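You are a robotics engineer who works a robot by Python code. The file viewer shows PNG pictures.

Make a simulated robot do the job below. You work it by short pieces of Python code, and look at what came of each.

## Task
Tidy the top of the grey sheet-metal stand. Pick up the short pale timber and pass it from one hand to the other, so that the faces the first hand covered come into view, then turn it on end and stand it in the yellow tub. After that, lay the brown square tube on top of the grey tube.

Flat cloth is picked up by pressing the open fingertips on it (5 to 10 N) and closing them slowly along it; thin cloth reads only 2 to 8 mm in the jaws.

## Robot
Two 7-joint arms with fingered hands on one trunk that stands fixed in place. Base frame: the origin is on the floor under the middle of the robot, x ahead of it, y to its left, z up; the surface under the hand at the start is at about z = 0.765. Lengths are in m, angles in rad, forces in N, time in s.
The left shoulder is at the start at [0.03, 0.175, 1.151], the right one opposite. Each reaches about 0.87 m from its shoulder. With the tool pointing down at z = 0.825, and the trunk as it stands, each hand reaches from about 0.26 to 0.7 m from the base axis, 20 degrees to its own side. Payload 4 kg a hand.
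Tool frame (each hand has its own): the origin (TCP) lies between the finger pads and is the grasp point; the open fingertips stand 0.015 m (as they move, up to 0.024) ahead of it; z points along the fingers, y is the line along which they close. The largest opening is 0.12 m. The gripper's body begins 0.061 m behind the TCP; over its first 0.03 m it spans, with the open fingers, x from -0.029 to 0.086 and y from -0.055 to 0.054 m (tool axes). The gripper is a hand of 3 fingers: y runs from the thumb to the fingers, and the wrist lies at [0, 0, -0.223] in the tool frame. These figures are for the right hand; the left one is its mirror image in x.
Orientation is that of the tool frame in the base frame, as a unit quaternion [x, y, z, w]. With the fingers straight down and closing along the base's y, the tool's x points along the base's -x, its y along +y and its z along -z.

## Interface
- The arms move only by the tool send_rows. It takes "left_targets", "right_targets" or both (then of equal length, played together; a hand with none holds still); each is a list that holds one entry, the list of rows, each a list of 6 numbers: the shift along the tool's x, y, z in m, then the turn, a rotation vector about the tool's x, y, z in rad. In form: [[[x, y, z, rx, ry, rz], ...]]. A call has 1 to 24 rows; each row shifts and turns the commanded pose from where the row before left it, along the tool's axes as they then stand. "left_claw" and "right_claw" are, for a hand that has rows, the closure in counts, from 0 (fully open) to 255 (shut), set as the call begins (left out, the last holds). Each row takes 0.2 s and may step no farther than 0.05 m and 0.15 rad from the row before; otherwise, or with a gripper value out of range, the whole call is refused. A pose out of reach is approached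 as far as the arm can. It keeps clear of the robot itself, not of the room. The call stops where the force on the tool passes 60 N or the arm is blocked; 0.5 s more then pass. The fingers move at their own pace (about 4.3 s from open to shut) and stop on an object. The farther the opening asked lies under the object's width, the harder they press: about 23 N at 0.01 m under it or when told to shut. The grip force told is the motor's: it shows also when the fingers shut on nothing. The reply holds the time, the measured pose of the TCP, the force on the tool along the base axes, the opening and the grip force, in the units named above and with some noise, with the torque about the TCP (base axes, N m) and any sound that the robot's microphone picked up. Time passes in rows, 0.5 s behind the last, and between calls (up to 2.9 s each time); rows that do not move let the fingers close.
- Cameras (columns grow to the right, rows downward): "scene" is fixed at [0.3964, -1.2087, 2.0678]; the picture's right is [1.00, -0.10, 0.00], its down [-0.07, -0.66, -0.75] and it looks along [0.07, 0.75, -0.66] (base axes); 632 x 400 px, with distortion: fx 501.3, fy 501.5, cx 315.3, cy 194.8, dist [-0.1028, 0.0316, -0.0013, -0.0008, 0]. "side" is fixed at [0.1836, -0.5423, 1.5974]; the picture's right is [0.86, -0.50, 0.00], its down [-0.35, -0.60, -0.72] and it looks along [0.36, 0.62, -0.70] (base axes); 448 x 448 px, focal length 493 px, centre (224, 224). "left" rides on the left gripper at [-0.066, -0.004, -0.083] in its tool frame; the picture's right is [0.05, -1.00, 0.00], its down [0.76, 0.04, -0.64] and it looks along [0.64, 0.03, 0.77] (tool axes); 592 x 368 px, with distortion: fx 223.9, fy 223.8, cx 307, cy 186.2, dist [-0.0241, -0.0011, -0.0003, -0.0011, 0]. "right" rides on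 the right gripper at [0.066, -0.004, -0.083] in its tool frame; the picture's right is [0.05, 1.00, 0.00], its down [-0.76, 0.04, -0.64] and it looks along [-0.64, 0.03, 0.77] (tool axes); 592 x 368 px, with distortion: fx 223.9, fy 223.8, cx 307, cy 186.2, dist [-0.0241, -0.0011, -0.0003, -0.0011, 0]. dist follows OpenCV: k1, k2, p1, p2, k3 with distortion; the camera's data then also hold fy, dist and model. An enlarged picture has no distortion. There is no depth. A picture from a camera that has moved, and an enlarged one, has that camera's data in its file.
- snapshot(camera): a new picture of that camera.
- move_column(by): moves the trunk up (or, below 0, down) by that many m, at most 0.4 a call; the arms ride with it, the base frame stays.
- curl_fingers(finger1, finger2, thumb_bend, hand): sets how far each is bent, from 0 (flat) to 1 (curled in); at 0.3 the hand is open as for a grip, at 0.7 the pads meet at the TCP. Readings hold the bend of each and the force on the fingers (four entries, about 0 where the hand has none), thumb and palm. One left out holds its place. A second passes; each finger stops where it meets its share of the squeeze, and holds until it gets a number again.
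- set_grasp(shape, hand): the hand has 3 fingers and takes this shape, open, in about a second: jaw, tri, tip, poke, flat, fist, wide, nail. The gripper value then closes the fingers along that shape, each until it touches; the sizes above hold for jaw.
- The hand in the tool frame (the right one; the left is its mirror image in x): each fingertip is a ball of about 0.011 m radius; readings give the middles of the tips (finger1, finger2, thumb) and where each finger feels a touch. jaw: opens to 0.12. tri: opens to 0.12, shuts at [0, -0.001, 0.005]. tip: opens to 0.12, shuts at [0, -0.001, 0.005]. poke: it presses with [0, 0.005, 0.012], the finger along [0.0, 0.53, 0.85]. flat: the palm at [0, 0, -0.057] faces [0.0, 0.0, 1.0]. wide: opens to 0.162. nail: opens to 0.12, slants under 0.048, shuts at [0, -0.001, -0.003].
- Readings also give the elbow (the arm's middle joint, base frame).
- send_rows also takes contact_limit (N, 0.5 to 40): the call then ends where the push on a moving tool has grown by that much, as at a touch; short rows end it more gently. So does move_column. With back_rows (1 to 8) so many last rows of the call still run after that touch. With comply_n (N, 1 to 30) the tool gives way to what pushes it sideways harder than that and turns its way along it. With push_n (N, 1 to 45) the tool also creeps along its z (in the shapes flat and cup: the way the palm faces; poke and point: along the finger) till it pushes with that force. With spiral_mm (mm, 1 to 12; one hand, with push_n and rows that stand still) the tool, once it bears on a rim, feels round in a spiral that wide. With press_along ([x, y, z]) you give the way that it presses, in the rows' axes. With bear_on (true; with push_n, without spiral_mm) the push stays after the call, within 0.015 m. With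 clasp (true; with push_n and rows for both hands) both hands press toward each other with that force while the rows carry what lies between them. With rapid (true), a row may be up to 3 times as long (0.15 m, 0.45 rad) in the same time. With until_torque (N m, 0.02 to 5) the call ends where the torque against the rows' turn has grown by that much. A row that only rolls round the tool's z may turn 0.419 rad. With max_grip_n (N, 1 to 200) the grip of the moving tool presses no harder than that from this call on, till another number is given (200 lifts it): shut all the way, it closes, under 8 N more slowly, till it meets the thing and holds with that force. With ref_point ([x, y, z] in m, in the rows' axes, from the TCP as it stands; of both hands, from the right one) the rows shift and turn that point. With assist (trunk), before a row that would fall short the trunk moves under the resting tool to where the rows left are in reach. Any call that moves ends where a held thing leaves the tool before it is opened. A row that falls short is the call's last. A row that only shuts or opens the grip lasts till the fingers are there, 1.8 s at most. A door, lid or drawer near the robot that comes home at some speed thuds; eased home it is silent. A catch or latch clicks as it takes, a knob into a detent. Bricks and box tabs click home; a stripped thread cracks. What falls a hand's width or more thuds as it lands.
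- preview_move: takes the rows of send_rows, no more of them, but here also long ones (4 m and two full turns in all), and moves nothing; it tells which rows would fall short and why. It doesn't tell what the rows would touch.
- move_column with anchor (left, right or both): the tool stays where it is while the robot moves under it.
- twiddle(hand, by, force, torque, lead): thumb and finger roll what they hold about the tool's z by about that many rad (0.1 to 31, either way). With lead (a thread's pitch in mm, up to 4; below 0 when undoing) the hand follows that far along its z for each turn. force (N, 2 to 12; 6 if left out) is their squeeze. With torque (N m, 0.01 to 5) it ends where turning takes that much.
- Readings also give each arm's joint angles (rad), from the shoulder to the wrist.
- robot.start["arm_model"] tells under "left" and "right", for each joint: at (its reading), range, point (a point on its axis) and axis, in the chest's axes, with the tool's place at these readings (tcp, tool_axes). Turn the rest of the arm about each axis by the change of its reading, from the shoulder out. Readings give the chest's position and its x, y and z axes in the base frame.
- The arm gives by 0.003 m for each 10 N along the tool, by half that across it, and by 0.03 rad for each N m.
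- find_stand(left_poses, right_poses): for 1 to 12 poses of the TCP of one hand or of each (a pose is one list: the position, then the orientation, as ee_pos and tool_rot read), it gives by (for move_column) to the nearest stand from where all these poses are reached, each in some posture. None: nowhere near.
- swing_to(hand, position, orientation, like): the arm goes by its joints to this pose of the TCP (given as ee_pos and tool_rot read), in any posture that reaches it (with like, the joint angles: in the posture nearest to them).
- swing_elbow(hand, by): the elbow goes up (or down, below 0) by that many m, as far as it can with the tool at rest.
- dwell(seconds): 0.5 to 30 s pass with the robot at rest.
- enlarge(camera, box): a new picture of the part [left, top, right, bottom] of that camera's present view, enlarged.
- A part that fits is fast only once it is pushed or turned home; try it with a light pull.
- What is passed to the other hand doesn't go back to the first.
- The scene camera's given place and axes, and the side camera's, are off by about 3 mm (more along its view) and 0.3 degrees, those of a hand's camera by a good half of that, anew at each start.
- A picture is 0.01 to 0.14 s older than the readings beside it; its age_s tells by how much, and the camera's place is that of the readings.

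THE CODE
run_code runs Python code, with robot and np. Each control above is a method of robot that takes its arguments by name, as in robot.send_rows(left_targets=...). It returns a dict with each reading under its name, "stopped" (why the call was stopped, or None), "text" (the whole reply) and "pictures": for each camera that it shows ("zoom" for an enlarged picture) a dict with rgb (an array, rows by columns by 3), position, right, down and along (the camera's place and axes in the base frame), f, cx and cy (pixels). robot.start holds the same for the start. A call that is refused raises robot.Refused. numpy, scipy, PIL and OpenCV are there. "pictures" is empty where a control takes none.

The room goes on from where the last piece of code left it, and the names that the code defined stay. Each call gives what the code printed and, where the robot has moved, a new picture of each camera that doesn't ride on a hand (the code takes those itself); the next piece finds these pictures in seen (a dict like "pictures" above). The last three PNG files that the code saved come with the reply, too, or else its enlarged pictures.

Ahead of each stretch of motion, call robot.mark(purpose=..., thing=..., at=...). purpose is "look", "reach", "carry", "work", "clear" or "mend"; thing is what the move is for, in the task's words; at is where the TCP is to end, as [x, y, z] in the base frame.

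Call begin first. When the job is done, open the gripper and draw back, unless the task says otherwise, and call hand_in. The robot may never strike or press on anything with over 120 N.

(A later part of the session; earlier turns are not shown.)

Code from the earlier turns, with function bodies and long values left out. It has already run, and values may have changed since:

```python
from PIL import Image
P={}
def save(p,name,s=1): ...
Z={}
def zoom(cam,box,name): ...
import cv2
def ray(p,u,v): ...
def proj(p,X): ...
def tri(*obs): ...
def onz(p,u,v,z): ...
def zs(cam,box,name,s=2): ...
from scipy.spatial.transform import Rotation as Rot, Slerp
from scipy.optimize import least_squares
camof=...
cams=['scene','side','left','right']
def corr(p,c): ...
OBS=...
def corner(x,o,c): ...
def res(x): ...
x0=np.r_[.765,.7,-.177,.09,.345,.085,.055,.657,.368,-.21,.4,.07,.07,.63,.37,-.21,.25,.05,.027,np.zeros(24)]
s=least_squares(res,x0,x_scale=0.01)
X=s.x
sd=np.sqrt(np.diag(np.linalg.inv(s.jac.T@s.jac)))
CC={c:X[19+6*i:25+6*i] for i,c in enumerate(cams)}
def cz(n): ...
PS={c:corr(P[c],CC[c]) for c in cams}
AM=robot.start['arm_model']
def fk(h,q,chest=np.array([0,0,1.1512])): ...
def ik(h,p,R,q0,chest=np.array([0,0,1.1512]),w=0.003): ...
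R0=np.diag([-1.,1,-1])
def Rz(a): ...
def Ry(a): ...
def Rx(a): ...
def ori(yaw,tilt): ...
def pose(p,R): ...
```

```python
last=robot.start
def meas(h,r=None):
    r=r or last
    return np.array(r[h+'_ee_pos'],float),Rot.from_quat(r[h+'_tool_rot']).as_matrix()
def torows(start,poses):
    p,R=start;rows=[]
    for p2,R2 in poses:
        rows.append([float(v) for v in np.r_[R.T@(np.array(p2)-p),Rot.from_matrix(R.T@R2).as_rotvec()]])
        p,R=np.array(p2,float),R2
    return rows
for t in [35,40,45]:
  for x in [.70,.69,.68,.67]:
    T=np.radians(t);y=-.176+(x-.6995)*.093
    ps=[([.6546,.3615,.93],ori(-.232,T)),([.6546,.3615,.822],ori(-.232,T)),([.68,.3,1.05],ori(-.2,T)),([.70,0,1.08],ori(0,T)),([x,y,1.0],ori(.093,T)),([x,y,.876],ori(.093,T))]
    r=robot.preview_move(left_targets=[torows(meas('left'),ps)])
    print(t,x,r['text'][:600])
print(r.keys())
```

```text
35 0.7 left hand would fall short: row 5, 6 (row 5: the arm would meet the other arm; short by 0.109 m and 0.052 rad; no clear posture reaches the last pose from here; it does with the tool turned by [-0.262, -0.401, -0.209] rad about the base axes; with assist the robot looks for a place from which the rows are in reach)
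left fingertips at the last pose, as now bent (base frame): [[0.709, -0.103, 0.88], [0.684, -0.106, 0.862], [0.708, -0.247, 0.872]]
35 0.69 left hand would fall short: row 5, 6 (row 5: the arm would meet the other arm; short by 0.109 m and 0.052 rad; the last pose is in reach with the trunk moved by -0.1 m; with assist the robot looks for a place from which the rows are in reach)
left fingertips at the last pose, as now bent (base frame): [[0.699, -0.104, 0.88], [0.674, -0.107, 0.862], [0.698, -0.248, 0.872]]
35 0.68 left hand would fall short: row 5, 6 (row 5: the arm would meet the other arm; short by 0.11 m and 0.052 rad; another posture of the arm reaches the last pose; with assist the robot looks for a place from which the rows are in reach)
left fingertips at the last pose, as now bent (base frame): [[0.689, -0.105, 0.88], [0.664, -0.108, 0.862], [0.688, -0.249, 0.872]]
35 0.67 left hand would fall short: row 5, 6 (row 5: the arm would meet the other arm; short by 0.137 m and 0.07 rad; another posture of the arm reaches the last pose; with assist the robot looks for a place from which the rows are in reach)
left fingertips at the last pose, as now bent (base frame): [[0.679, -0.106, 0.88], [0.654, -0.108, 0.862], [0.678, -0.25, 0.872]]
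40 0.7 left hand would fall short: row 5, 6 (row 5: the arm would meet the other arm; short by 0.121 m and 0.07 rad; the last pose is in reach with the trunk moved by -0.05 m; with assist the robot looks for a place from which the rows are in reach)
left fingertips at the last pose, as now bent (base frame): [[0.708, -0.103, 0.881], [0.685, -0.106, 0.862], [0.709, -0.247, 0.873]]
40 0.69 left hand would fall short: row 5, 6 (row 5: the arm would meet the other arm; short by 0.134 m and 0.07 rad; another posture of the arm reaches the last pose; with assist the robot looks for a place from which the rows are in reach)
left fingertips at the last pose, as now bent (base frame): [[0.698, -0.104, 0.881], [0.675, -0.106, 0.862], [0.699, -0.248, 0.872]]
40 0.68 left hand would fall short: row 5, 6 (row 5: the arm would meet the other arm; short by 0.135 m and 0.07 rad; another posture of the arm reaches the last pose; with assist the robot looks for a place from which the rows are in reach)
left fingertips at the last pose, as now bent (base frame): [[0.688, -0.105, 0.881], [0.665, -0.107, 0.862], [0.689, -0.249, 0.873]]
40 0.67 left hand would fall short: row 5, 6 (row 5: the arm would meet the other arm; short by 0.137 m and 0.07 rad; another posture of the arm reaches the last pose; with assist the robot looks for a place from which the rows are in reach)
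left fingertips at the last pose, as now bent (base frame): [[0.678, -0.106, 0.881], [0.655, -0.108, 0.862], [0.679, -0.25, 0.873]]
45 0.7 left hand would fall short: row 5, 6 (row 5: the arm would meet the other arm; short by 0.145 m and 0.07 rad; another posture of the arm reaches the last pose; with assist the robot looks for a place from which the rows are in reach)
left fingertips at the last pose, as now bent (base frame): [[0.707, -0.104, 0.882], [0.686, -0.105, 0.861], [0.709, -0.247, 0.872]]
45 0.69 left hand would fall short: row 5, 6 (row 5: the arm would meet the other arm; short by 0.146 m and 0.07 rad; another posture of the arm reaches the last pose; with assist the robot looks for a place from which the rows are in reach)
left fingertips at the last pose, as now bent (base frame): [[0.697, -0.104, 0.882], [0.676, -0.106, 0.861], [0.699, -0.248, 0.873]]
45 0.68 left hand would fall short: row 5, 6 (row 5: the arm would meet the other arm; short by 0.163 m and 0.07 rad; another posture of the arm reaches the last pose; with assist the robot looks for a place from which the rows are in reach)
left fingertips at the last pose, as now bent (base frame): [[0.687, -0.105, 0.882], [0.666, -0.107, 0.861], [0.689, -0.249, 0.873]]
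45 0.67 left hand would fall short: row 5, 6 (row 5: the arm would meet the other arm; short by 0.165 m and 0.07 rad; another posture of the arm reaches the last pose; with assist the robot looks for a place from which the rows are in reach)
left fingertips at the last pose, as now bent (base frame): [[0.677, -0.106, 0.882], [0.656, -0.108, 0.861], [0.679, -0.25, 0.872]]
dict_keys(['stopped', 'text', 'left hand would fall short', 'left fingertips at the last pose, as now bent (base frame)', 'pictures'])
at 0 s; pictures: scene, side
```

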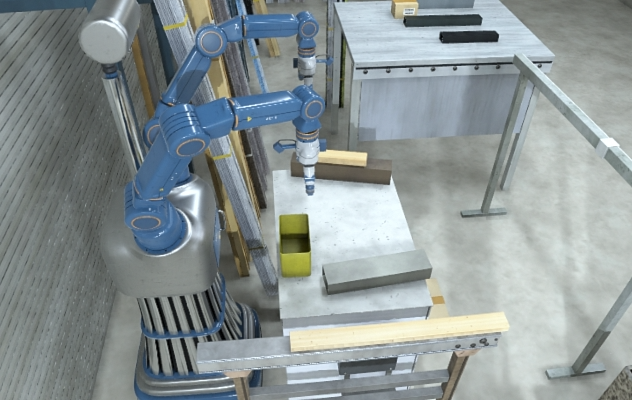

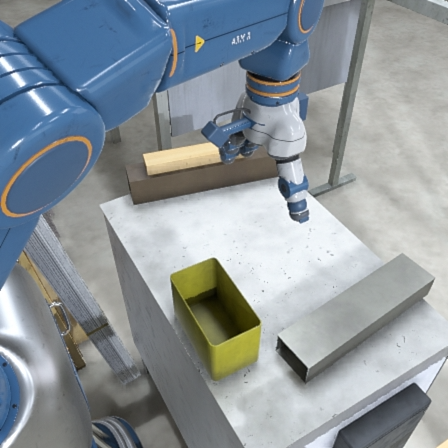

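```python
# trestle timber edge (its -y top edge) by plane intersection
def plane(p,a,b):
    o,d1=ray(p,*a);_,d2=ray(p,*b);n=np.cross(d1,d2);return o,n/np.linalg.norm(n)
o,n=plane(PS['right'],(65/2,0),(228/2,310/2))
for uv in [(582,682),(1018,643)]:
    oo,d=ray(PS['scene'],uv[0]/2,uv[1]/2);print('trestle timber',oo+d*((o-oo)@n)/(d@n))
TL,TW,TH=X[16:19]
Tc=np.array([X[13],X[14],X[0]+X[12]+TH/2]);TR=Rz(X[15])
gL=(Tc+TR@np.array([-.02,0,.015]),ori(X[15],np.radians(10)))
print(gL[0])
def rel(A,B):return (A[1].T@(B[0]-A[0]),A[1].T@B[1])
def comp(A,B):return (A[0]+A[1]@B[0],A[1]@B[1])
def inv(A):return (-A[1].T@A[0],A[1].T)
L_in_T=rel((Tc,TR),gL)
RRt=np.array([np.cross([0,0,1],[-1,0,0]),[0,0,1],[-1,0,0]],float).T
R_in_T=(np.array([TL/2-.038,0,0]),RRt)
def interp(A,B,s):
    return (A[0]+(B[0]-A[0])*s,A[1]@Rot.from_rotvec(s*Rot.from_matrix(A[1].T@B[1]).as_rotvec()).as_matrix())
def track(h,poses,q=None,n=6):
    q=np.array(last[h+'_joint angles']) if q is None else q;A=meas(h);out=[]
    for B in poses:
        for s in np.linspace(0,1,n+1)[1:]:
            q,e=ik(h,*interp(A,B,s),q)
        A=B;out.append((q.round(2),round(e,4),fk(h,q)[2][3].round(3)))
    return out
for c,psi,phi in [([.55,.16,1.08],-110,10),([.55,.16,1.08],-125,10),([.52,.14,1.10],-100,15)]:
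    TH_=(np.array(c),Rz(np.radians(psi))@Ry(-np.radians(phi)))
    hl=comp(TH_,L_in_T);hr=comp(TH_,R_in_T);pre=(hr[0]-.09*hr[1][:,2],hr[1])
    up=(gL[0]+[0,0,.08],gL[1])
    print(c,psi,phi)
    for o in track('left',[gL,up,hl]):print(' L',o)
    pl=(np.array([.455,-.02,1.15]),ori(-np.pi/2,0));pl2=(np.array([.455,-.02,.985]),ori(-np.pi/2,0))
    for o in track('right',[pre,hr,pl,pl2]):print(' R',o)
    m=meas('right');away=(hl[0]-.08*hl[1][:,2],hl[1]);pb=(np.array([.61,.37,.97]),ori(-.232,np.radians(40)))
    r=robot.preview_move(left_targets=[torows(meas('left'),[gL,up,hl,hl,away,pb,pb])],right_targets=[torows(m,[m,m,pre,hr,hr,pl,pl2])])
    print(r['text'])
```

```text
trestle timber [ 0.4024 -0.4893  0.9222]
trestle timber [ 0.9954 -0.4955  0.925 ]
[0.6096 0.376  0.871 ]
[0.55, 0.16, 1.08] -110 10
 L (array([ 0.35,  1.02, -0.06,  1.09, -0.24,  0.77,  1.09]), np.float64(0.0), array([0.313, 0.324, 1.248]))
 L (array([ 0.31,  0.88, -0.06,  1.11, -0.24,  0.89,  1.1 ]), np.float64(0.0), array([0.296, 0.32 , 1.293]))
 L (array([ 0.27,  0.77,  0.44,  1.13, -0.32,  1.42, -0.19]), np.float64(0.0), array([0.28 , 0.299, 1.336]))
 R (array([ 0.91,  0.9 ,  1.07,  2.08,  0.93,  0.35, -2.36]), np.float64(0.0001), array([ 0.222, -0.424,  1.265]))
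 R (array([ 0.69,  1.12,  1.08,  1.95,  0.95,  0.14, -2.42]), np.float64(0.0), array([ 0.286, -0.381,  1.214]))
 R (array([ 0.2 ,  0.76,  1.07,  1.57,  2.26, -1.53, -2.11]), np.float64(0.0), array([ 0.272, -0.269,  1.362]))
 R (array([ 0.26,  0.95,  0.9 ,  1.79,  2.02, -1.21, -1.97]), np.float64(0.0), array([ 0.311, -0.278,  1.3  ]))
every row is in reach
left fingertips at the last pose, as now bent (base frame): [[0.641, 0.436, 0.976], [0.618, 0.441, 0.957], [0.595, 0.3, 0.968]]
right fingertips at the last pose, as now bent (base frame): [[0.524, -0.005, 0.98], [0.524, -0.035, 0.98], [0.382, -0.02, 0.982]]
[0.55, 0.16, 1.08] -125 10
 L (array([ 0.35,  1.02, -0.06,  1.09, -0.24,  0.77,  1.09]), np.float64(0.0), array([0.313, 0.324, 1.248]))
 L (array([ 0.31,  0.88, -0.06,  1.11, -0.24,  0.89,  1.1 ]), np.float64(0.0), array([0.296, 0.32 , 1.293]))
 L (array([ 0.22,  0.86,  0.45,  0.97, -0.37,  1.57, -0.42]), np.float64(0.0), array([0.3  , 0.283, 1.316]))
 R (array([-0.4 ,  0.5 , -0.41,  2.42,  2.15,  1.11, -3.  ]), np.float64(0.0004), array([ 0.208, -0.214,  1.432]))
 R (array([-0.49,  0.69, -0.33,  2.2 ,  2.33,  1.05, -2.98]), np.float64(0.0), array([ 0.245, -0.16 ,  1.407]))
 R (array([-0.51,  0.51, -0.04,  1.57,  2.83, -1.24, -2.54]), np.float64(0.0), array([ 0.2  , -0.181,  1.44 ]))
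 R (array([-0.44,  0.72, -0.09,  1.79,  2.77, -0.79, -2.49]), np.float64(0.0), array([ 0.254, -0.157,  1.399]))
every row is in reach
left fingertips at the last pose, as now bent (base frame): [[0.641, 0.436, 0.976], [0.618, 0.441, 0.957], [0.595, 0.3, 0.968]]
right fingertips at the last pose, as now bent (base frame): [[0.524, -0.005, 0.98], [0.524, -0.035, 0.98], [0.382, -0.02, 0.982]]
[0.52, 0.14, 1.1] -100 15
 L (array([ 0.35,  1.02, -0.06,  1.09, -0.24,  0.77,  1.09]), np.float64(0.0), array([0.313, 0.324, 1.248]))
 L (array([ 0.31,  0.88, -0.06,  1.11, -0.24,  0.89,  1.1 ]), np.float64(0.0), array([0.296, 0.32 , 1.293]))
 L (array([ 0.35,  0.62,  0.48,  1.37, -0.2 ,  1.28, -0.03]), np.float64(0.0), array([0.242, 0.317, 1.367]))
 R (array([ 0.65,  0.61,  0.71,  1.9 ,  0.86,  0.8 , -2.14]), np.float64(0.0), array([ 0.214, -0.367,  1.355]))
 R (array([ 0.48,  0.78,  0.73,  1.87,  0.91,  0.58, -2.18]), np.float64(0.0), array([ 0.264, -0.339,  1.324]))
 R (array([-0.83,  0.56, -0.5 ,  1.57, -0.07,  1.21,  0.41]), np.float64(0.0), array([ 0.179, -0.137,  1.449]))
 R (array([-0.71,  0.77, -0.45,  1.79, -0.03,  0.75,  0.37]), np.float64(0.0), array([ 0.234, -0.105,  1.407]))
every row is in reach
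left fingertips at the last pose, as now bent (base frame): [[0.641, 0.436, 0.976], [0.618, 0.441, 0.957], [0.595, 0.3, 0.968]]
right fingertips at the last pose, as now bent (base frame): [[0.524, -0.005, 0.98], [0.524, -0.035, 0.98], [0.382, -0.02, 0.982]]
at 0 s; pictures: scene, side
```

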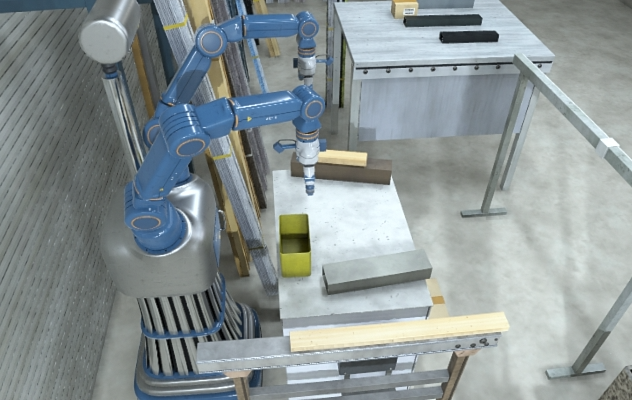

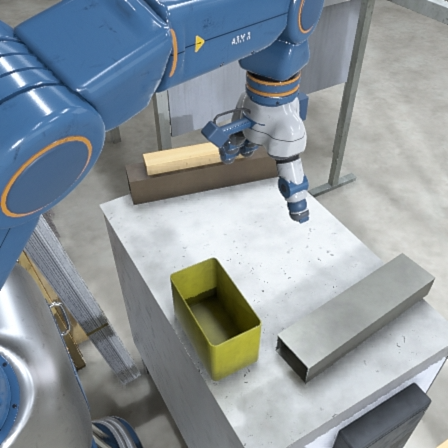

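```python
CMD={h:meas(h) for h in ['left','right']}
def bez(ps,s):
    ps=list(ps)
    while len(ps)>1: ps=[interp(a,b,s) for a,b in zip(ps[:-1],ps[1:])]
    return ps[0]
def path(ps,n,ramp=.25):
    ps=[(np.array(p,float),R) for p,R in ps]
    ss=np.linspace(0,1,121);Q=[bez(ps,s) for s in ss]
    d=[max(np.linalg.norm(b[0]-a[0])/.05,Rot.from_matrix(a[1].T@b[1]).magnitude()/.15)+1e-9 for a,b in zip(Q[:-1],Q[1:])]
    c=np.r_[0,np.cumsum(d)];c/=c[-1]
    t=(np.arange(n)+.5)/n;v=np.minimum(1,np.minimum(t,1-t)/ramp);u=np.cumsum(v)/v.sum()
    return [bez(ps,float(np.interp(k,c,ss))) for k in u]
def show(r,hs=('left','right')):
    print('t',r['time'],'stopped',r['stopped'],'chest',r.get('chest position'))
    for h in hs:
        m=meas(h,r)
        print(h,'pos',m[0],'err',m[0]-CMD[h][0],'roterr',Rot.from_matrix(m[1]@CMD[h][1].T).as_rotvec())
        print('  ',{k[len(h)+1:]:v for k,v in r.items() if k.startswith(h) and k not in(h+'_ee_pos',h+'_tool_rot',h+'_shape')})
    for k,v in r.items():
        if not k.startswith(('left','right','chest','trunk')) and k not in('text','pictures','time','stopped'):print(k,v)
def go(left=None,right=None,preview=False,**kw):
    global last
    a={}
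    for h,ps in(('left',left),('right',right)):
        if ps is not None:
            rows=torows(CMD[h],ps);a[h+'_targets']=[rows]
            A=np.array(rows);print(h,len(rows),'max step',np.linalg.norm(A[:,:3],axis=1).max().round(3),np.linalg.norm(A[:,3:],axis=1).max().round(3))
    if preview:
        r=robot.preview_move(**a);print(r['text']);return r
    r=robot.send_rows(**a,**kw);last=r
    for h,ps in(('left',left),('right',right)):
        if ps is not None: CMD[h]=(np.array(ps[-1][0],float),ps[-1][1])
    show(r,[h for h,ps in(('left',left),('right',right)) if ps is not None])
    if r['stopped']:
        for h,ps in(('left',left),('right',right)):
            if ps is not None: CMD[h]=meas(h)
    return r
def boxedges(T,dims):
    E=[]
    import itertools
    C=list(itertools.product([-1,1],repeat=3))
    for a in C:
        for b in C:
            if a<b and sum(x!=y for x,y in zip(a,b))==1:E.append([T[0]+T[1]@(np.array(c)*dims/2) for c in(a,b)])
    return E
def overlay(p,boxes,name,s=2):
    im=cv2.resize(np.asarray(p['rgb']).astype(np.uint8),None,fx=s,fy=s,interpolation=cv2.INTER_CUBIC)
    for T,dims in boxes:
        for a,b in boxedges(T,np.array(dims)):
            Xs=[a+(b-a)*t for t in np.linspace(0,1,30)]
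            pts=[proj(p,x)*s for x in Xs if (x-p['position'])@p['along']>0.45*np.linalg.norm(x-p['position'])]
            if len(pts)>1:cv2.polylines(im,[np.round(np.array(pts)*16).astype(np.int32)],False,(255,0,0),1,cv2.LINE_AA,4)
    Image.fromarray(im).save(name)
def snap(c):return robot.snapshot(camera=c)['pictures'][c]
BD=X[10:13];BT=(np.array([X[7],X[8],X[0]+BD[2]/2]),Rz(X[9]))
GD=X[4:7];GT=(np.array([X[1],X[2],X[0]+GD[2]/2]),Rz(X[3]))
TD=X[16:19]
pre=(gL[0]-.065*gL[1][:,2],gL[1])
robot.mark(purpose='reach',thing='short pale timber',at=[float(v) for v in gL[0]])
r=go(left=path([CMD['left'],(gL[0]-.17*gL[1][:,2],gL[1]),pre],10),left_claw=60)
p=snap('left');Z['l1']=p
overlay(p,[((Tc,TR),TD),(BT,BD)],'l1.png')
```

```text
left 10 max step 0.037 0.055
t 3.1 stopped None chest [0.0003, 0.0, 1.1512]
left pos [0.5963 0.3785 0.9329] err [-0.0023 -0.     -0.0021] roterr [0.0001 0.0032 0.002 ]
   {'contact_force': [0.1, 0.4, 0.4], 'ft_torque': [0.01, 0.0, 0.01], 'opening': 0.0927, 'grasp_force': 0.1, 'bend': [0.39, 0.39, 0.39], 'finger forces': [0.0, 0.1, 0.1, 0.1, 0.0, 0.0], 'fingertips': [[-0.0153, 0.0573, 0.0053], [0.0149, 0.0572, 0.0048], [0.0002, -0.0579, 0.0024]], 'joint angles': [0.302, 0.871, -0.108, 1.192, -0.194, 0.822, 1.066], 'elbow': [0.2948, 0.3213, 1.298], "joints allow a turn about the tool's z of": [4.538, -2.443]}
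at 3 s; pictures: scene, side, l1.png
```

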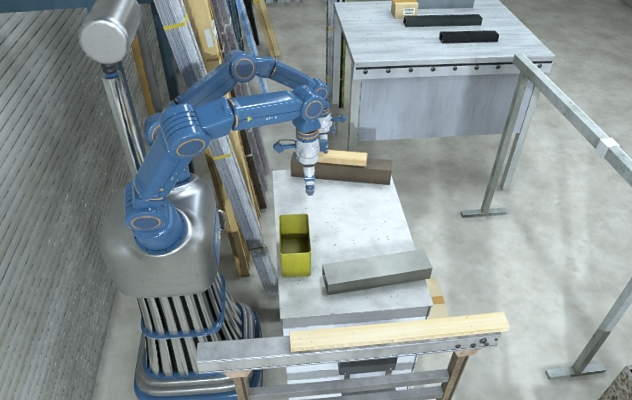

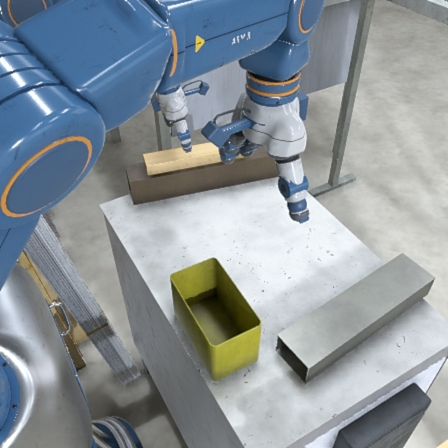

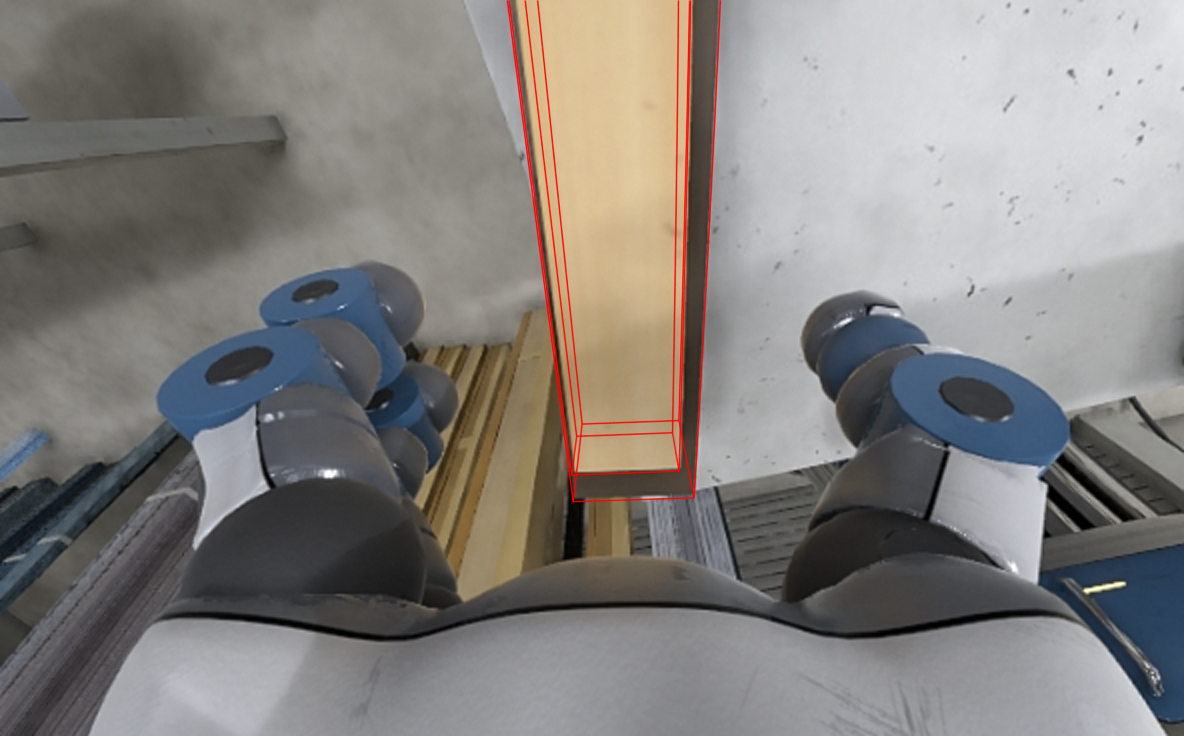

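```python
gLc=(np.array([gL[0][0]+.003,gL[0][1]+.0005,.865]),gL[1])
r=go(left=path([CMD['left'],gLc],5))
if not r['stopped'] and abs(r['left_contact_force'][2])<4:
    r=go(left=[gLc],left_claw=180)
p=snap('left');Z['l2']=p
overlay(p,[((Tc,TR),TD)],'l2.png')
zs('side',[130,100,240,210],'e1')
```

```text
left 5 max step 0.019 0.0
t 4.5 stopped None chest [0.0003, 0.0, 1.1512]
left pos [0.6129 0.3766 0.8655] err [0.0003 0.0001 0.0005] roterr [-0.0018  0.0034  0.0019]
   {'contact_force': [-0.4, 0.7, 0.6], 'ft_torque': [-0.02, -0.01, 0.0], 'opening': 0.0927, 'grasp_force': 0.1, 'bend': [0.39, 0.39, 0.39], 'finger forces': [0.0, 0.1, 0.0, 0.0, 0.0, 0.1], 'fingertips': [[-0.0153, 0.0573, 0.0053], [0.0149, 0.0572, 0.0048], [0.0002, -0.0579, 0.0024]], 'joint angles': [0.332, 1.049, -0.108, 1.059, -0.182, 0.775, 1.054], 'elbow': [0.3181, 0.3173, 1.2419], "joints allow a turn about the tool's z of": [4.363, -2.443]}
left 1 max step 0.0 0.0
t 6.1 stopped None chest [0.0005, 0.0001, 1.1512]
left pos [0.613  0.3767 0.865 ] err [0.0004 0.0002 0.    ] roterr [-0.0018  0.0034  0.0019]
   {'contact_force': [-0.8, 0.3, -0.2], 'mean force': [0.09, 0.3, -0.06], 'ft_torque': [0.04, -0.05, 0.01], 'opening': 0.0469, 'grasp_force': 23.1, 'bend': [0.55, 0.55, 0.54], 'finger forces': [9.8, 9.6, 0.1, 0.0, 19.3, 0.0], 'fingertips': [[-0.0157, 0.032, 0.0041], [0.0149, 0.0329, 0.0036], [0.0004, -0.0327, 0.0019]], 'touch': [[-0.0148, 0.0251, 0.0039], [0.0156, 0.0251, 0.0036], [0.0004, -0.0247, 0.0022]], 'joint angles': [0.332, 1.049, -0.108, 1.061, -0.182, 0.771, 1.056], 'elbow': [0.3189, 0.3186, 1.2419], "joints allow a turn about the tool's z of": [4.363, -2.443]}
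e1 2006.6 (448, 448, 3)
at 6 s; pictures: scene, side, l2.png, e1.png
```

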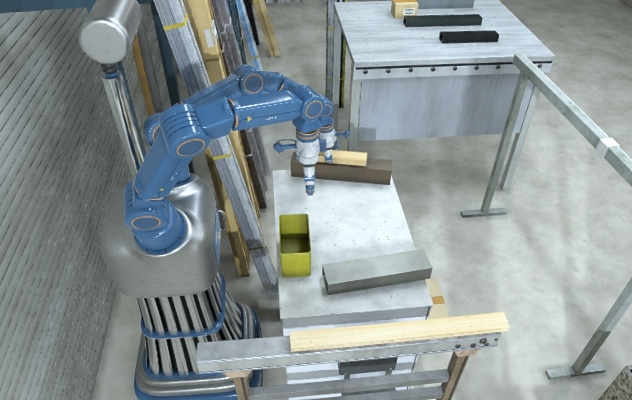

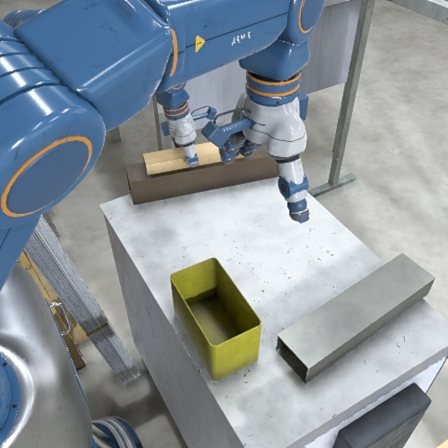

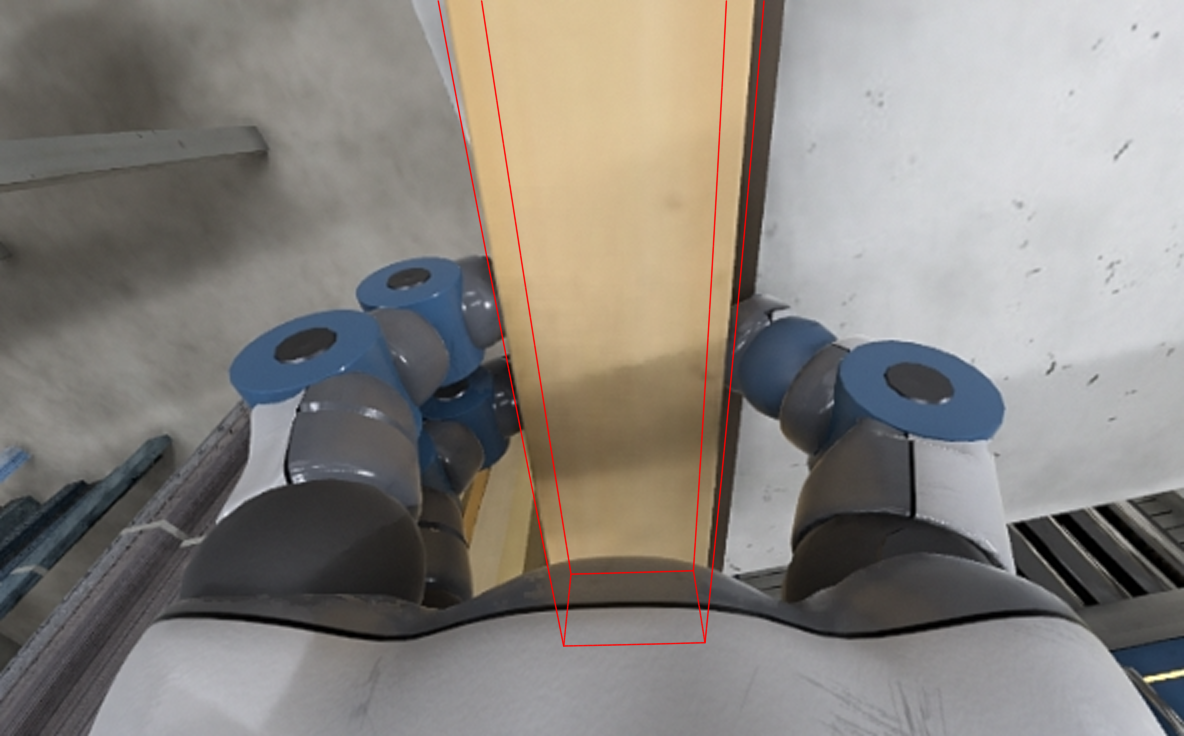

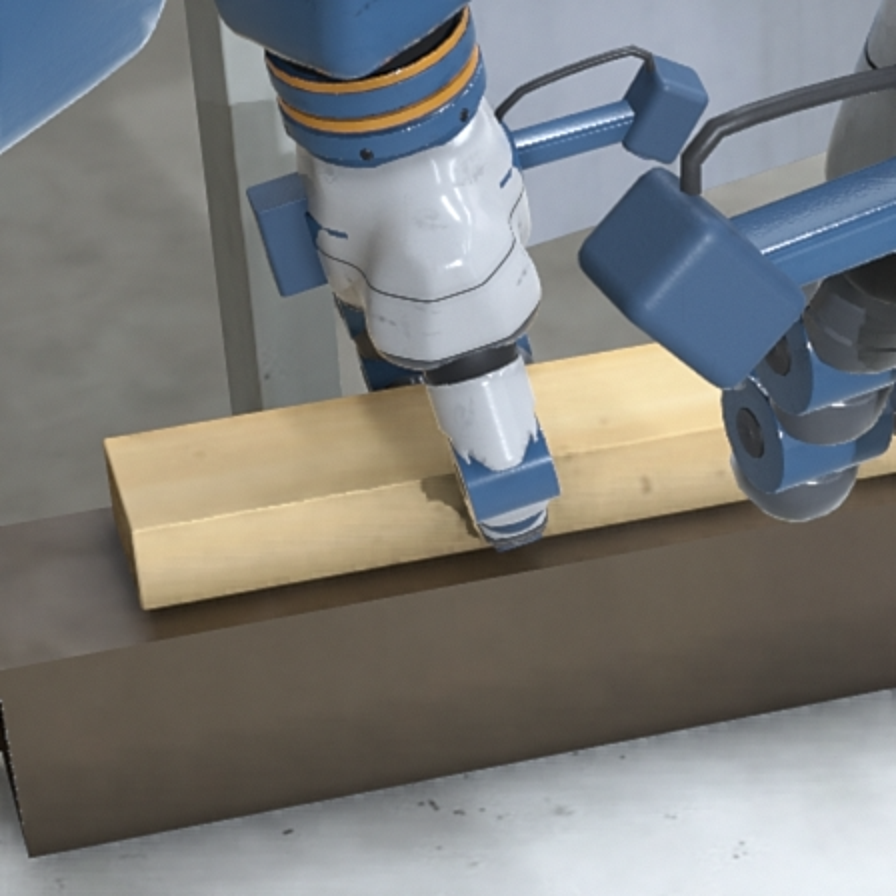

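```python
Tc2=Tc-np.array([0,0,.002])
T_in_L=rel(CMD['left'],(Tc2,TR))
HT=(np.array([.50,.14,1.09]),Rz(np.radians(-92))@Ry(-np.radians(10)))
hl=comp(HT,inv(T_in_L));hr=comp(HT,R_in_T);preR=(hr[0]-.095*hr[1][:,2],hr[1])
A=CMD['left']
Lp=path([A,(A[0]+[0,0,.09],A[1]),(A[0]+[0,0,.17],A[1]),hl],20)
Rp=path([CMD['right'],preR],20)
for l,rr in zip(Lp,Rp):
    T=comp(l,T_in_L);print(T[0],T[0]+T[1][:,0]*TL/2,T[0]-T[1][:,0]*TL/2,rr[0])
pv=go(left=Lp,right=Rp,preview=True)
if 'every row is in reach' in pv['text']:
    robot.mark(purpose='carry',thing='short pale timber',at=[float(v) for v in hl[0]])
    r=go(left=Lp,right=Rp,right_claw=95)
    T=comp(meas('left'),T_in_L)
    for c in['left','right']:
        p=snap(c);Z[c+'3']=p;overlay(p,[(T,TD)],c+'3.png')
```

```text
[0.629  0.3714 0.8575] [0.7523 0.3426 0.8575] [0.5058 0.4002 0.8575] [ 0.4801 -0.1357  1.1963]
[0.629  0.3714 0.8683] [0.7523 0.3426 0.8683] [0.5057 0.4002 0.8683] [ 0.4804 -0.1338  1.1948]
[0.6288 0.371  0.8863] [0.752  0.3419 0.8863] [0.5056 0.4001 0.8862] [ 0.4808 -0.1306  1.1923]
[0.6278 0.3689 0.9113] [0.7507 0.3384 0.9115] [0.505  0.3994 0.9111] [ 0.4815 -0.1261  1.1888]
[0.6243 0.3617 0.9428] [0.7458 0.3261 0.9436] [0.5028 0.3972 0.942 ] [ 0.4823 -0.1204  1.1843]
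[0.6165 0.3458 0.9746] [0.7342 0.2994 0.9767] [0.4987 0.3921 0.9726] [ 0.4832 -0.114   1.1793]
[0.6071 0.3271 0.997 ] [0.7192 0.2685 1.0007] [0.4949 0.3857 0.9933] [ 0.4841 -0.1076  1.1743]
[0.5975 0.3085 1.0133] [0.7027 0.2384 1.0187] [0.4922 0.3787 1.0079] [ 0.485  -0.1012  1.1693]
[0.5877 0.2901 1.0263] [0.6848 0.2092 1.0335] [0.4906 0.371  1.0191] [ 0.4859 -0.0949  1.1643]
[0.5778 0.2718 1.0373] [0.6656 0.1811 1.0463] [0.4899 0.3624 1.0282] [ 0.4868 -0.0885  1.1593]
[0.5677 0.2536 1.0468] [0.6453 0.1542 1.0577] [0.4901 0.353  1.0359] [ 0.4878 -0.0821  1.1543]
[0.5575 0.2356 1.0552] [0.624  0.1286 1.068 ] [0.491  0.3425 1.0425] [ 0.4887 -0.0757  1.1494]
[0.5472 0.2178 1.0628] [0.6018 0.1045 1.0774] [0.4926 0.331  1.0482] [ 0.4896 -0.0694  1.1444]
[0.5368 0.2001 1.0697] [0.5789 0.0819 1.0861] [0.4947 0.3184 1.0534] [ 0.4905 -0.063   1.1394]
[0.5263 0.1827 1.0761] [0.5555 0.0609 1.0942] [0.4972 0.3045 1.058 ] [ 0.4914 -0.0566  1.1344]
[0.5169 0.1672 1.0814] [0.5341 0.0433 1.1009] [0.4997 0.2911 1.0618] [ 0.4922 -0.0509  1.1299]
[0.5095 0.1552 1.0853] [0.5173 0.0306 1.1059] [0.5017 0.2799 1.0646] [ 0.4929 -0.0464  1.1264]
[0.5042 0.1468 1.0879] [0.5053 0.022  1.1093] [0.5032 0.2715 1.0665] [ 0.4933 -0.0432  1.1239]
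[0.5011 0.1417 1.0895] [0.4981 0.017  1.1113] [0.5041 0.2663 1.0676] [ 0.4936 -0.0413  1.1224]
[0.5  0.14 1.09] [0.4956 0.0154 1.112 ] [0.5044 0.2646 1.068 ] [ 0.4937 -0.0407  1.1219]
left 20 max step 0.036 0.108
right 20 max step 0.008 0.093
every row is in reach
left fingertips at the last pose, as now bent (base frame): [[0.535, 0.142, 1.099], [0.536, 0.17, 1.089], [0.469, 0.159, 1.096]]
right fingertips at the last pose, as now bent (base frame): [[0.478, -0.023, 1.19], [0.508, -0.024, 1.19], [0.493, -0.05, 1.05]]
left 20 max step 0.036 0.108
right 20 max step 0.008 0.093
t 10.5 stopped None chest [0.0004, 0.0, 1.1517]
left pos [0.5023 0.1596 1.0985] err [0.0005 0.0008 0.0006] roterr [ 0.0038  0.0063 -0.0021]
   {'contact_force': [0.0, 0.0, -1.7], 'ft_torque': [0.01, -0.02, 0.0], 'opening': 0.0464, 'grasp_force': 22.8, 'bend': [0.55, 0.55, 0.55], 'finger forces': [10.0, 9.3, 0.1, 0.0, 19.3, 0.1], 'fingertips': [[-0.0156, 0.0336, 0.0053], [0.0149, 0.0329, 0.0036], [0.0004, -0.0337, 0.0016]], 'touch': [[-0.0149, 0.0249, 0.0046], [0.0155, 0.0252, 0.0038], [0.0002, -0.0252, 0.0028]], 'joint angles': [0.255, 0.504, 0.351, 1.569, -0.19, 1.117, 0.112], 'elbow': [0.2204, 0.3025, 1.3942], "joints allow a turn about the tool's z of": [3.665, -3.84]}
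right pos [ 0.4928 -0.0404  1.1218] err [-0.0009  0.0003 -0.0001] roterr [-0.0025 -0.0042  0.0026]
   {'contact_force': [0.1, -0.6, 0.0], 'ft_torque': [0.02, 0.0, -0.02], 'opening': 0.0766, 'grasp_force': 0.1, 'bend': [0.45, 0.45, 0.44], 'finger forces': [0.1, 0.0, 0.0, 0.0, 0.0, 0.0], 'fingertips': [[0.0141, 0.049, 0.0044], [-0.0142, 0.0488, 0.0046], [0.0005, -0.0491, 0.0032]], 'joint angles': [0.649, 0.763, 0.672, 1.759, 0.742, 0.981, -2.154], 'elbow': [0.2429, -0.3763, 1.3142], "joints allow a turn about the tool's z of": [5.411, -2.269]}
at 11 s; pictures: scene, side, left3.png, right3.png
```

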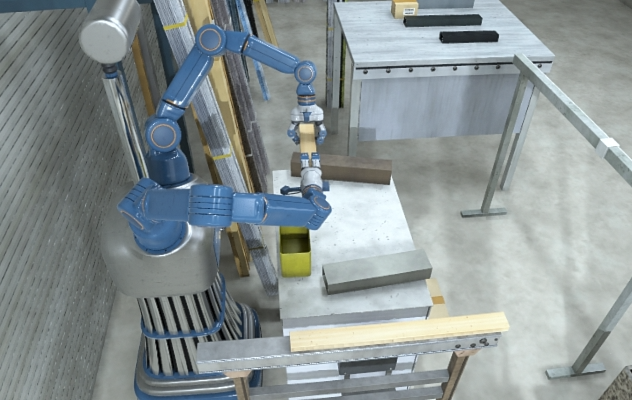

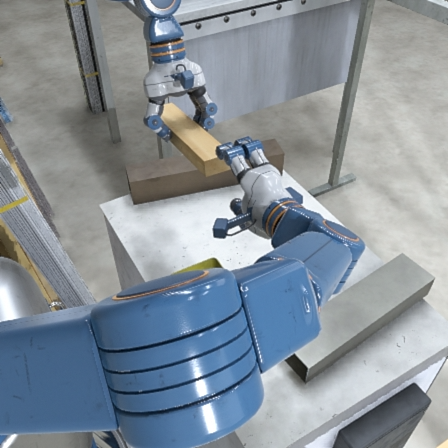

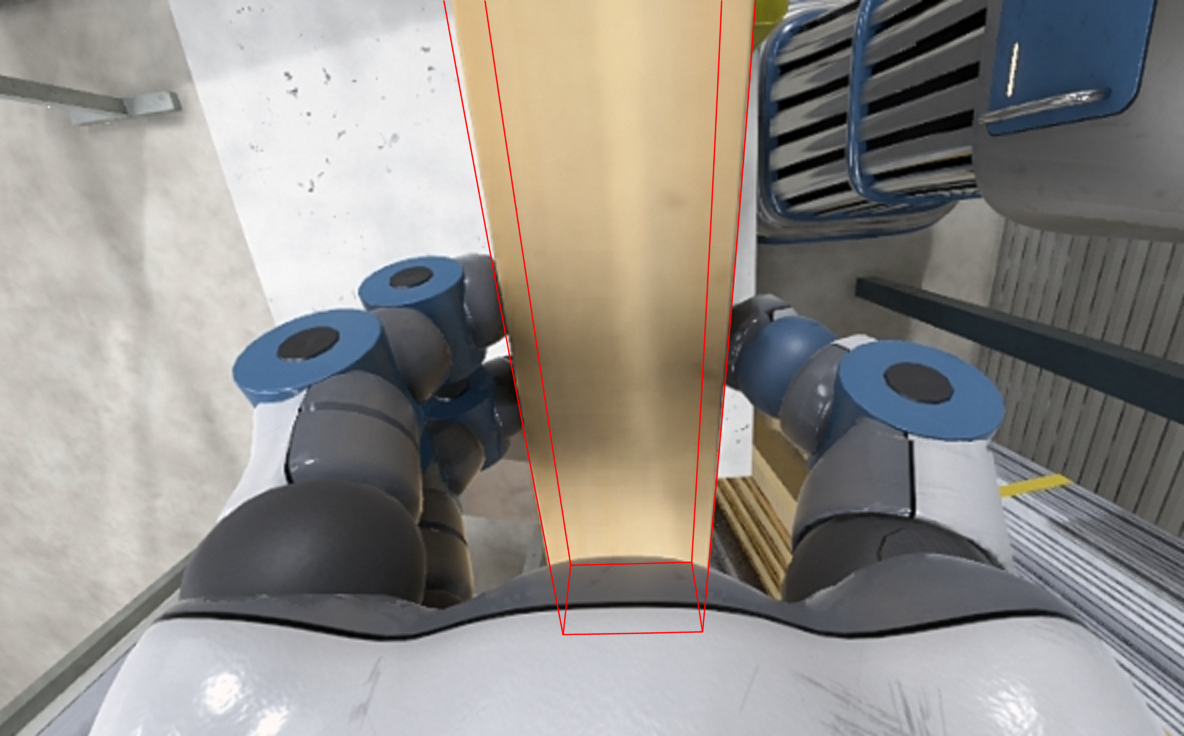

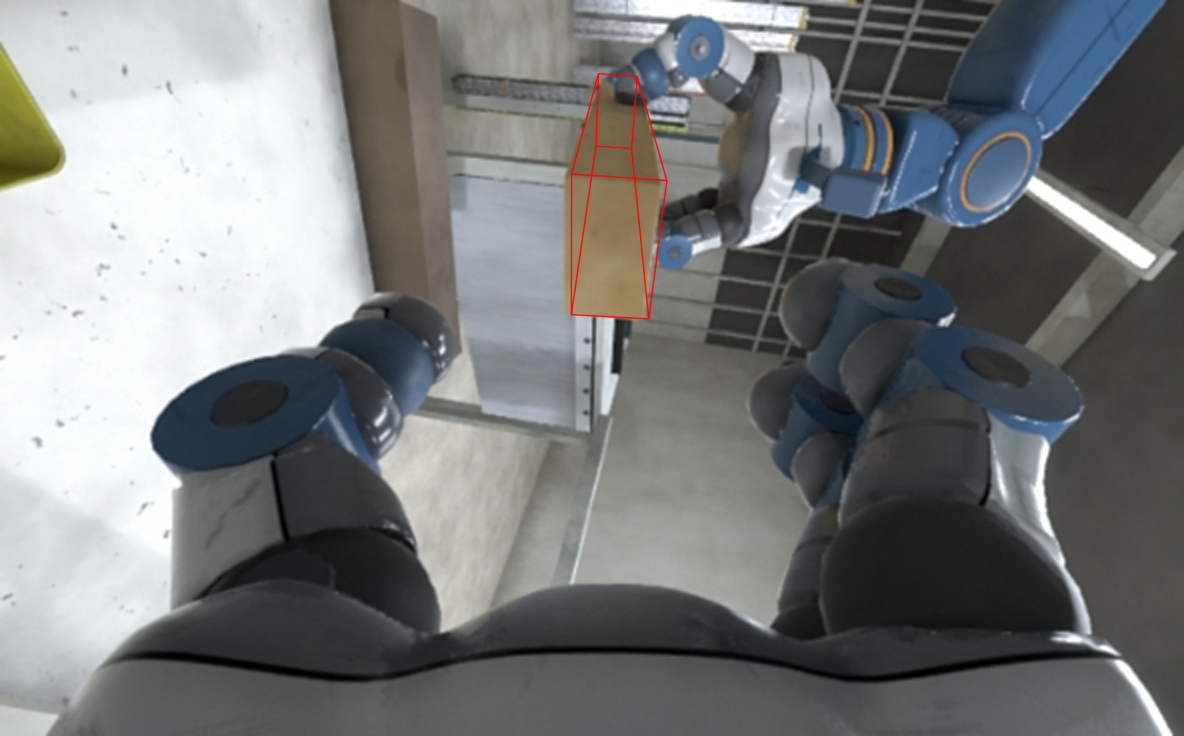

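```python
T=comp(meas('left'),T_in_L);T=(T[0]-.0018*T[1][:,2],T[1])
hr=comp(T,(np.array([TL/2-.042,0,0]),RRt))
robot.mark(purpose='reach',thing='short pale timber',at=[float(v) for v in hr[0]])
r=go(right=path([CMD['right'],hr],6))
if not r['stopped'] and np.linalg.norm(r['right_contact_force'])<3:
    r=go(right=[hr],right_claw=225)
    show(r,['left'])
p=snap('right');overlay(p,[(T,TD)],'r4.png')
zs('side',[120,50,290,220],'e2')
```

```text
right 6 max step 0.021 0.002
t 12.2 stopped None chest [0.0004, 0.0, 1.1517]
right pos [0.496  0.0586 1.1052] err [-0.0014  0.0014  0.002 ] roterr [-0.0032  0.0017 -0.0006]
   {'contact_force': [0.9, -0.1, 0.3], 'ft_torque': [0.0, -0.03, -0.02], 'opening': 0.0766, 'grasp_force': 0.0, 'bend': [0.45, 0.45, 0.44], 'finger forces': [0.0, 0.0, 0.0, 0.1, 0.1, 0.0], 'fingertips': [[0.0141, 0.049, 0.0044], [-0.0142, 0.0488, 0.0046], [0.0005, -0.0491, 0.0032]], 'joint angles': [0.496, 0.894, 0.721, 1.789, 0.812, 0.73, -2.194], 'elbow': [0.2841, -0.3434, 1.2881], "joints allow a turn about the tool's z of": [5.411, -2.269]}
right 1 max step 0.0 0.0
t 13.7 stopped None chest [0.0004, 0.0001, 1.1517]
right pos [0.4947 0.0597 1.1048] err [-0.0027  0.0025  0.0016] roterr [-0.002   0.0017 -0.0006]
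   {'contact_force': [0.2, 2.4, 0.9], 'mean force': [0.16, 0.47, 0.16], 'ft_torque': [0.06, 0.0, 0.03], 'opening': 0.0263, 'grasp_force': 22.7, 'bend': [0.62, 0.62, 0.62], 'finger forces': [9.8, 9.9, 0.1, 0.0, 18.9, 0.0], 'fingertips': [[0.0159, 0.0248, 0.0041], [-0.0149, 0.0238, 0.004], [0.0, -0.023, 0.0015]], 'touch': [[0.0143, 0.0155, 0.0045], [-0.0145, 0.0154, 0.0034], [0.0003, -0.0141, 0.0022]], 'joint angles': [0.496, 0.895, 0.721, 1.789, 0.812, 0.73, -2.196], 'elbow': [0.2869, -0.3439, 1.2909], "joints allow a turn about the tool's z of": [5.411, -2.269]}
t 13.7 stopped None chest [0.0004, 0.0001, 1.1517]
left pos [0.5025 0.1591 1.0983] err [0.0007 0.0003 0.0004] roterr [0.0024 0.0055 0.0009]
   {'contact_force': [0.5, -2.2, -2.1], 'mean force': [0.02, -0.5, -2.06], 'ft_torque': [0.05, 0.0, 0.0], 'opening': 0.0459, 'grasp_force': 23.2, 'bend': [0.56, 0.56, 0.55], 'finger forces': [10.5, 9.5, 0.0, 0.0, 19.8, 0.1], 'fingertips': [[-0.0154, 0.0315, 0.0037], [0.0149, 0.0329, 0.0036], [-0.0006, -0.0339, 0.0036]], 'touch': [[-0.0146, 0.025, 0.004], [0.0149, 0.0243, 0.004], [0.0002, -0.0254, 0.003]], 'joint angles': [0.253, 0.506, 0.351, 1.569, -0.19, 1.115, 0.113], 'elbow': [0.2204, 0.3025, 1.3942]}
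e2 1298.4 (448, 448, 3)
at 14 s; pictures: scene, side, r4.png, e2.png
```

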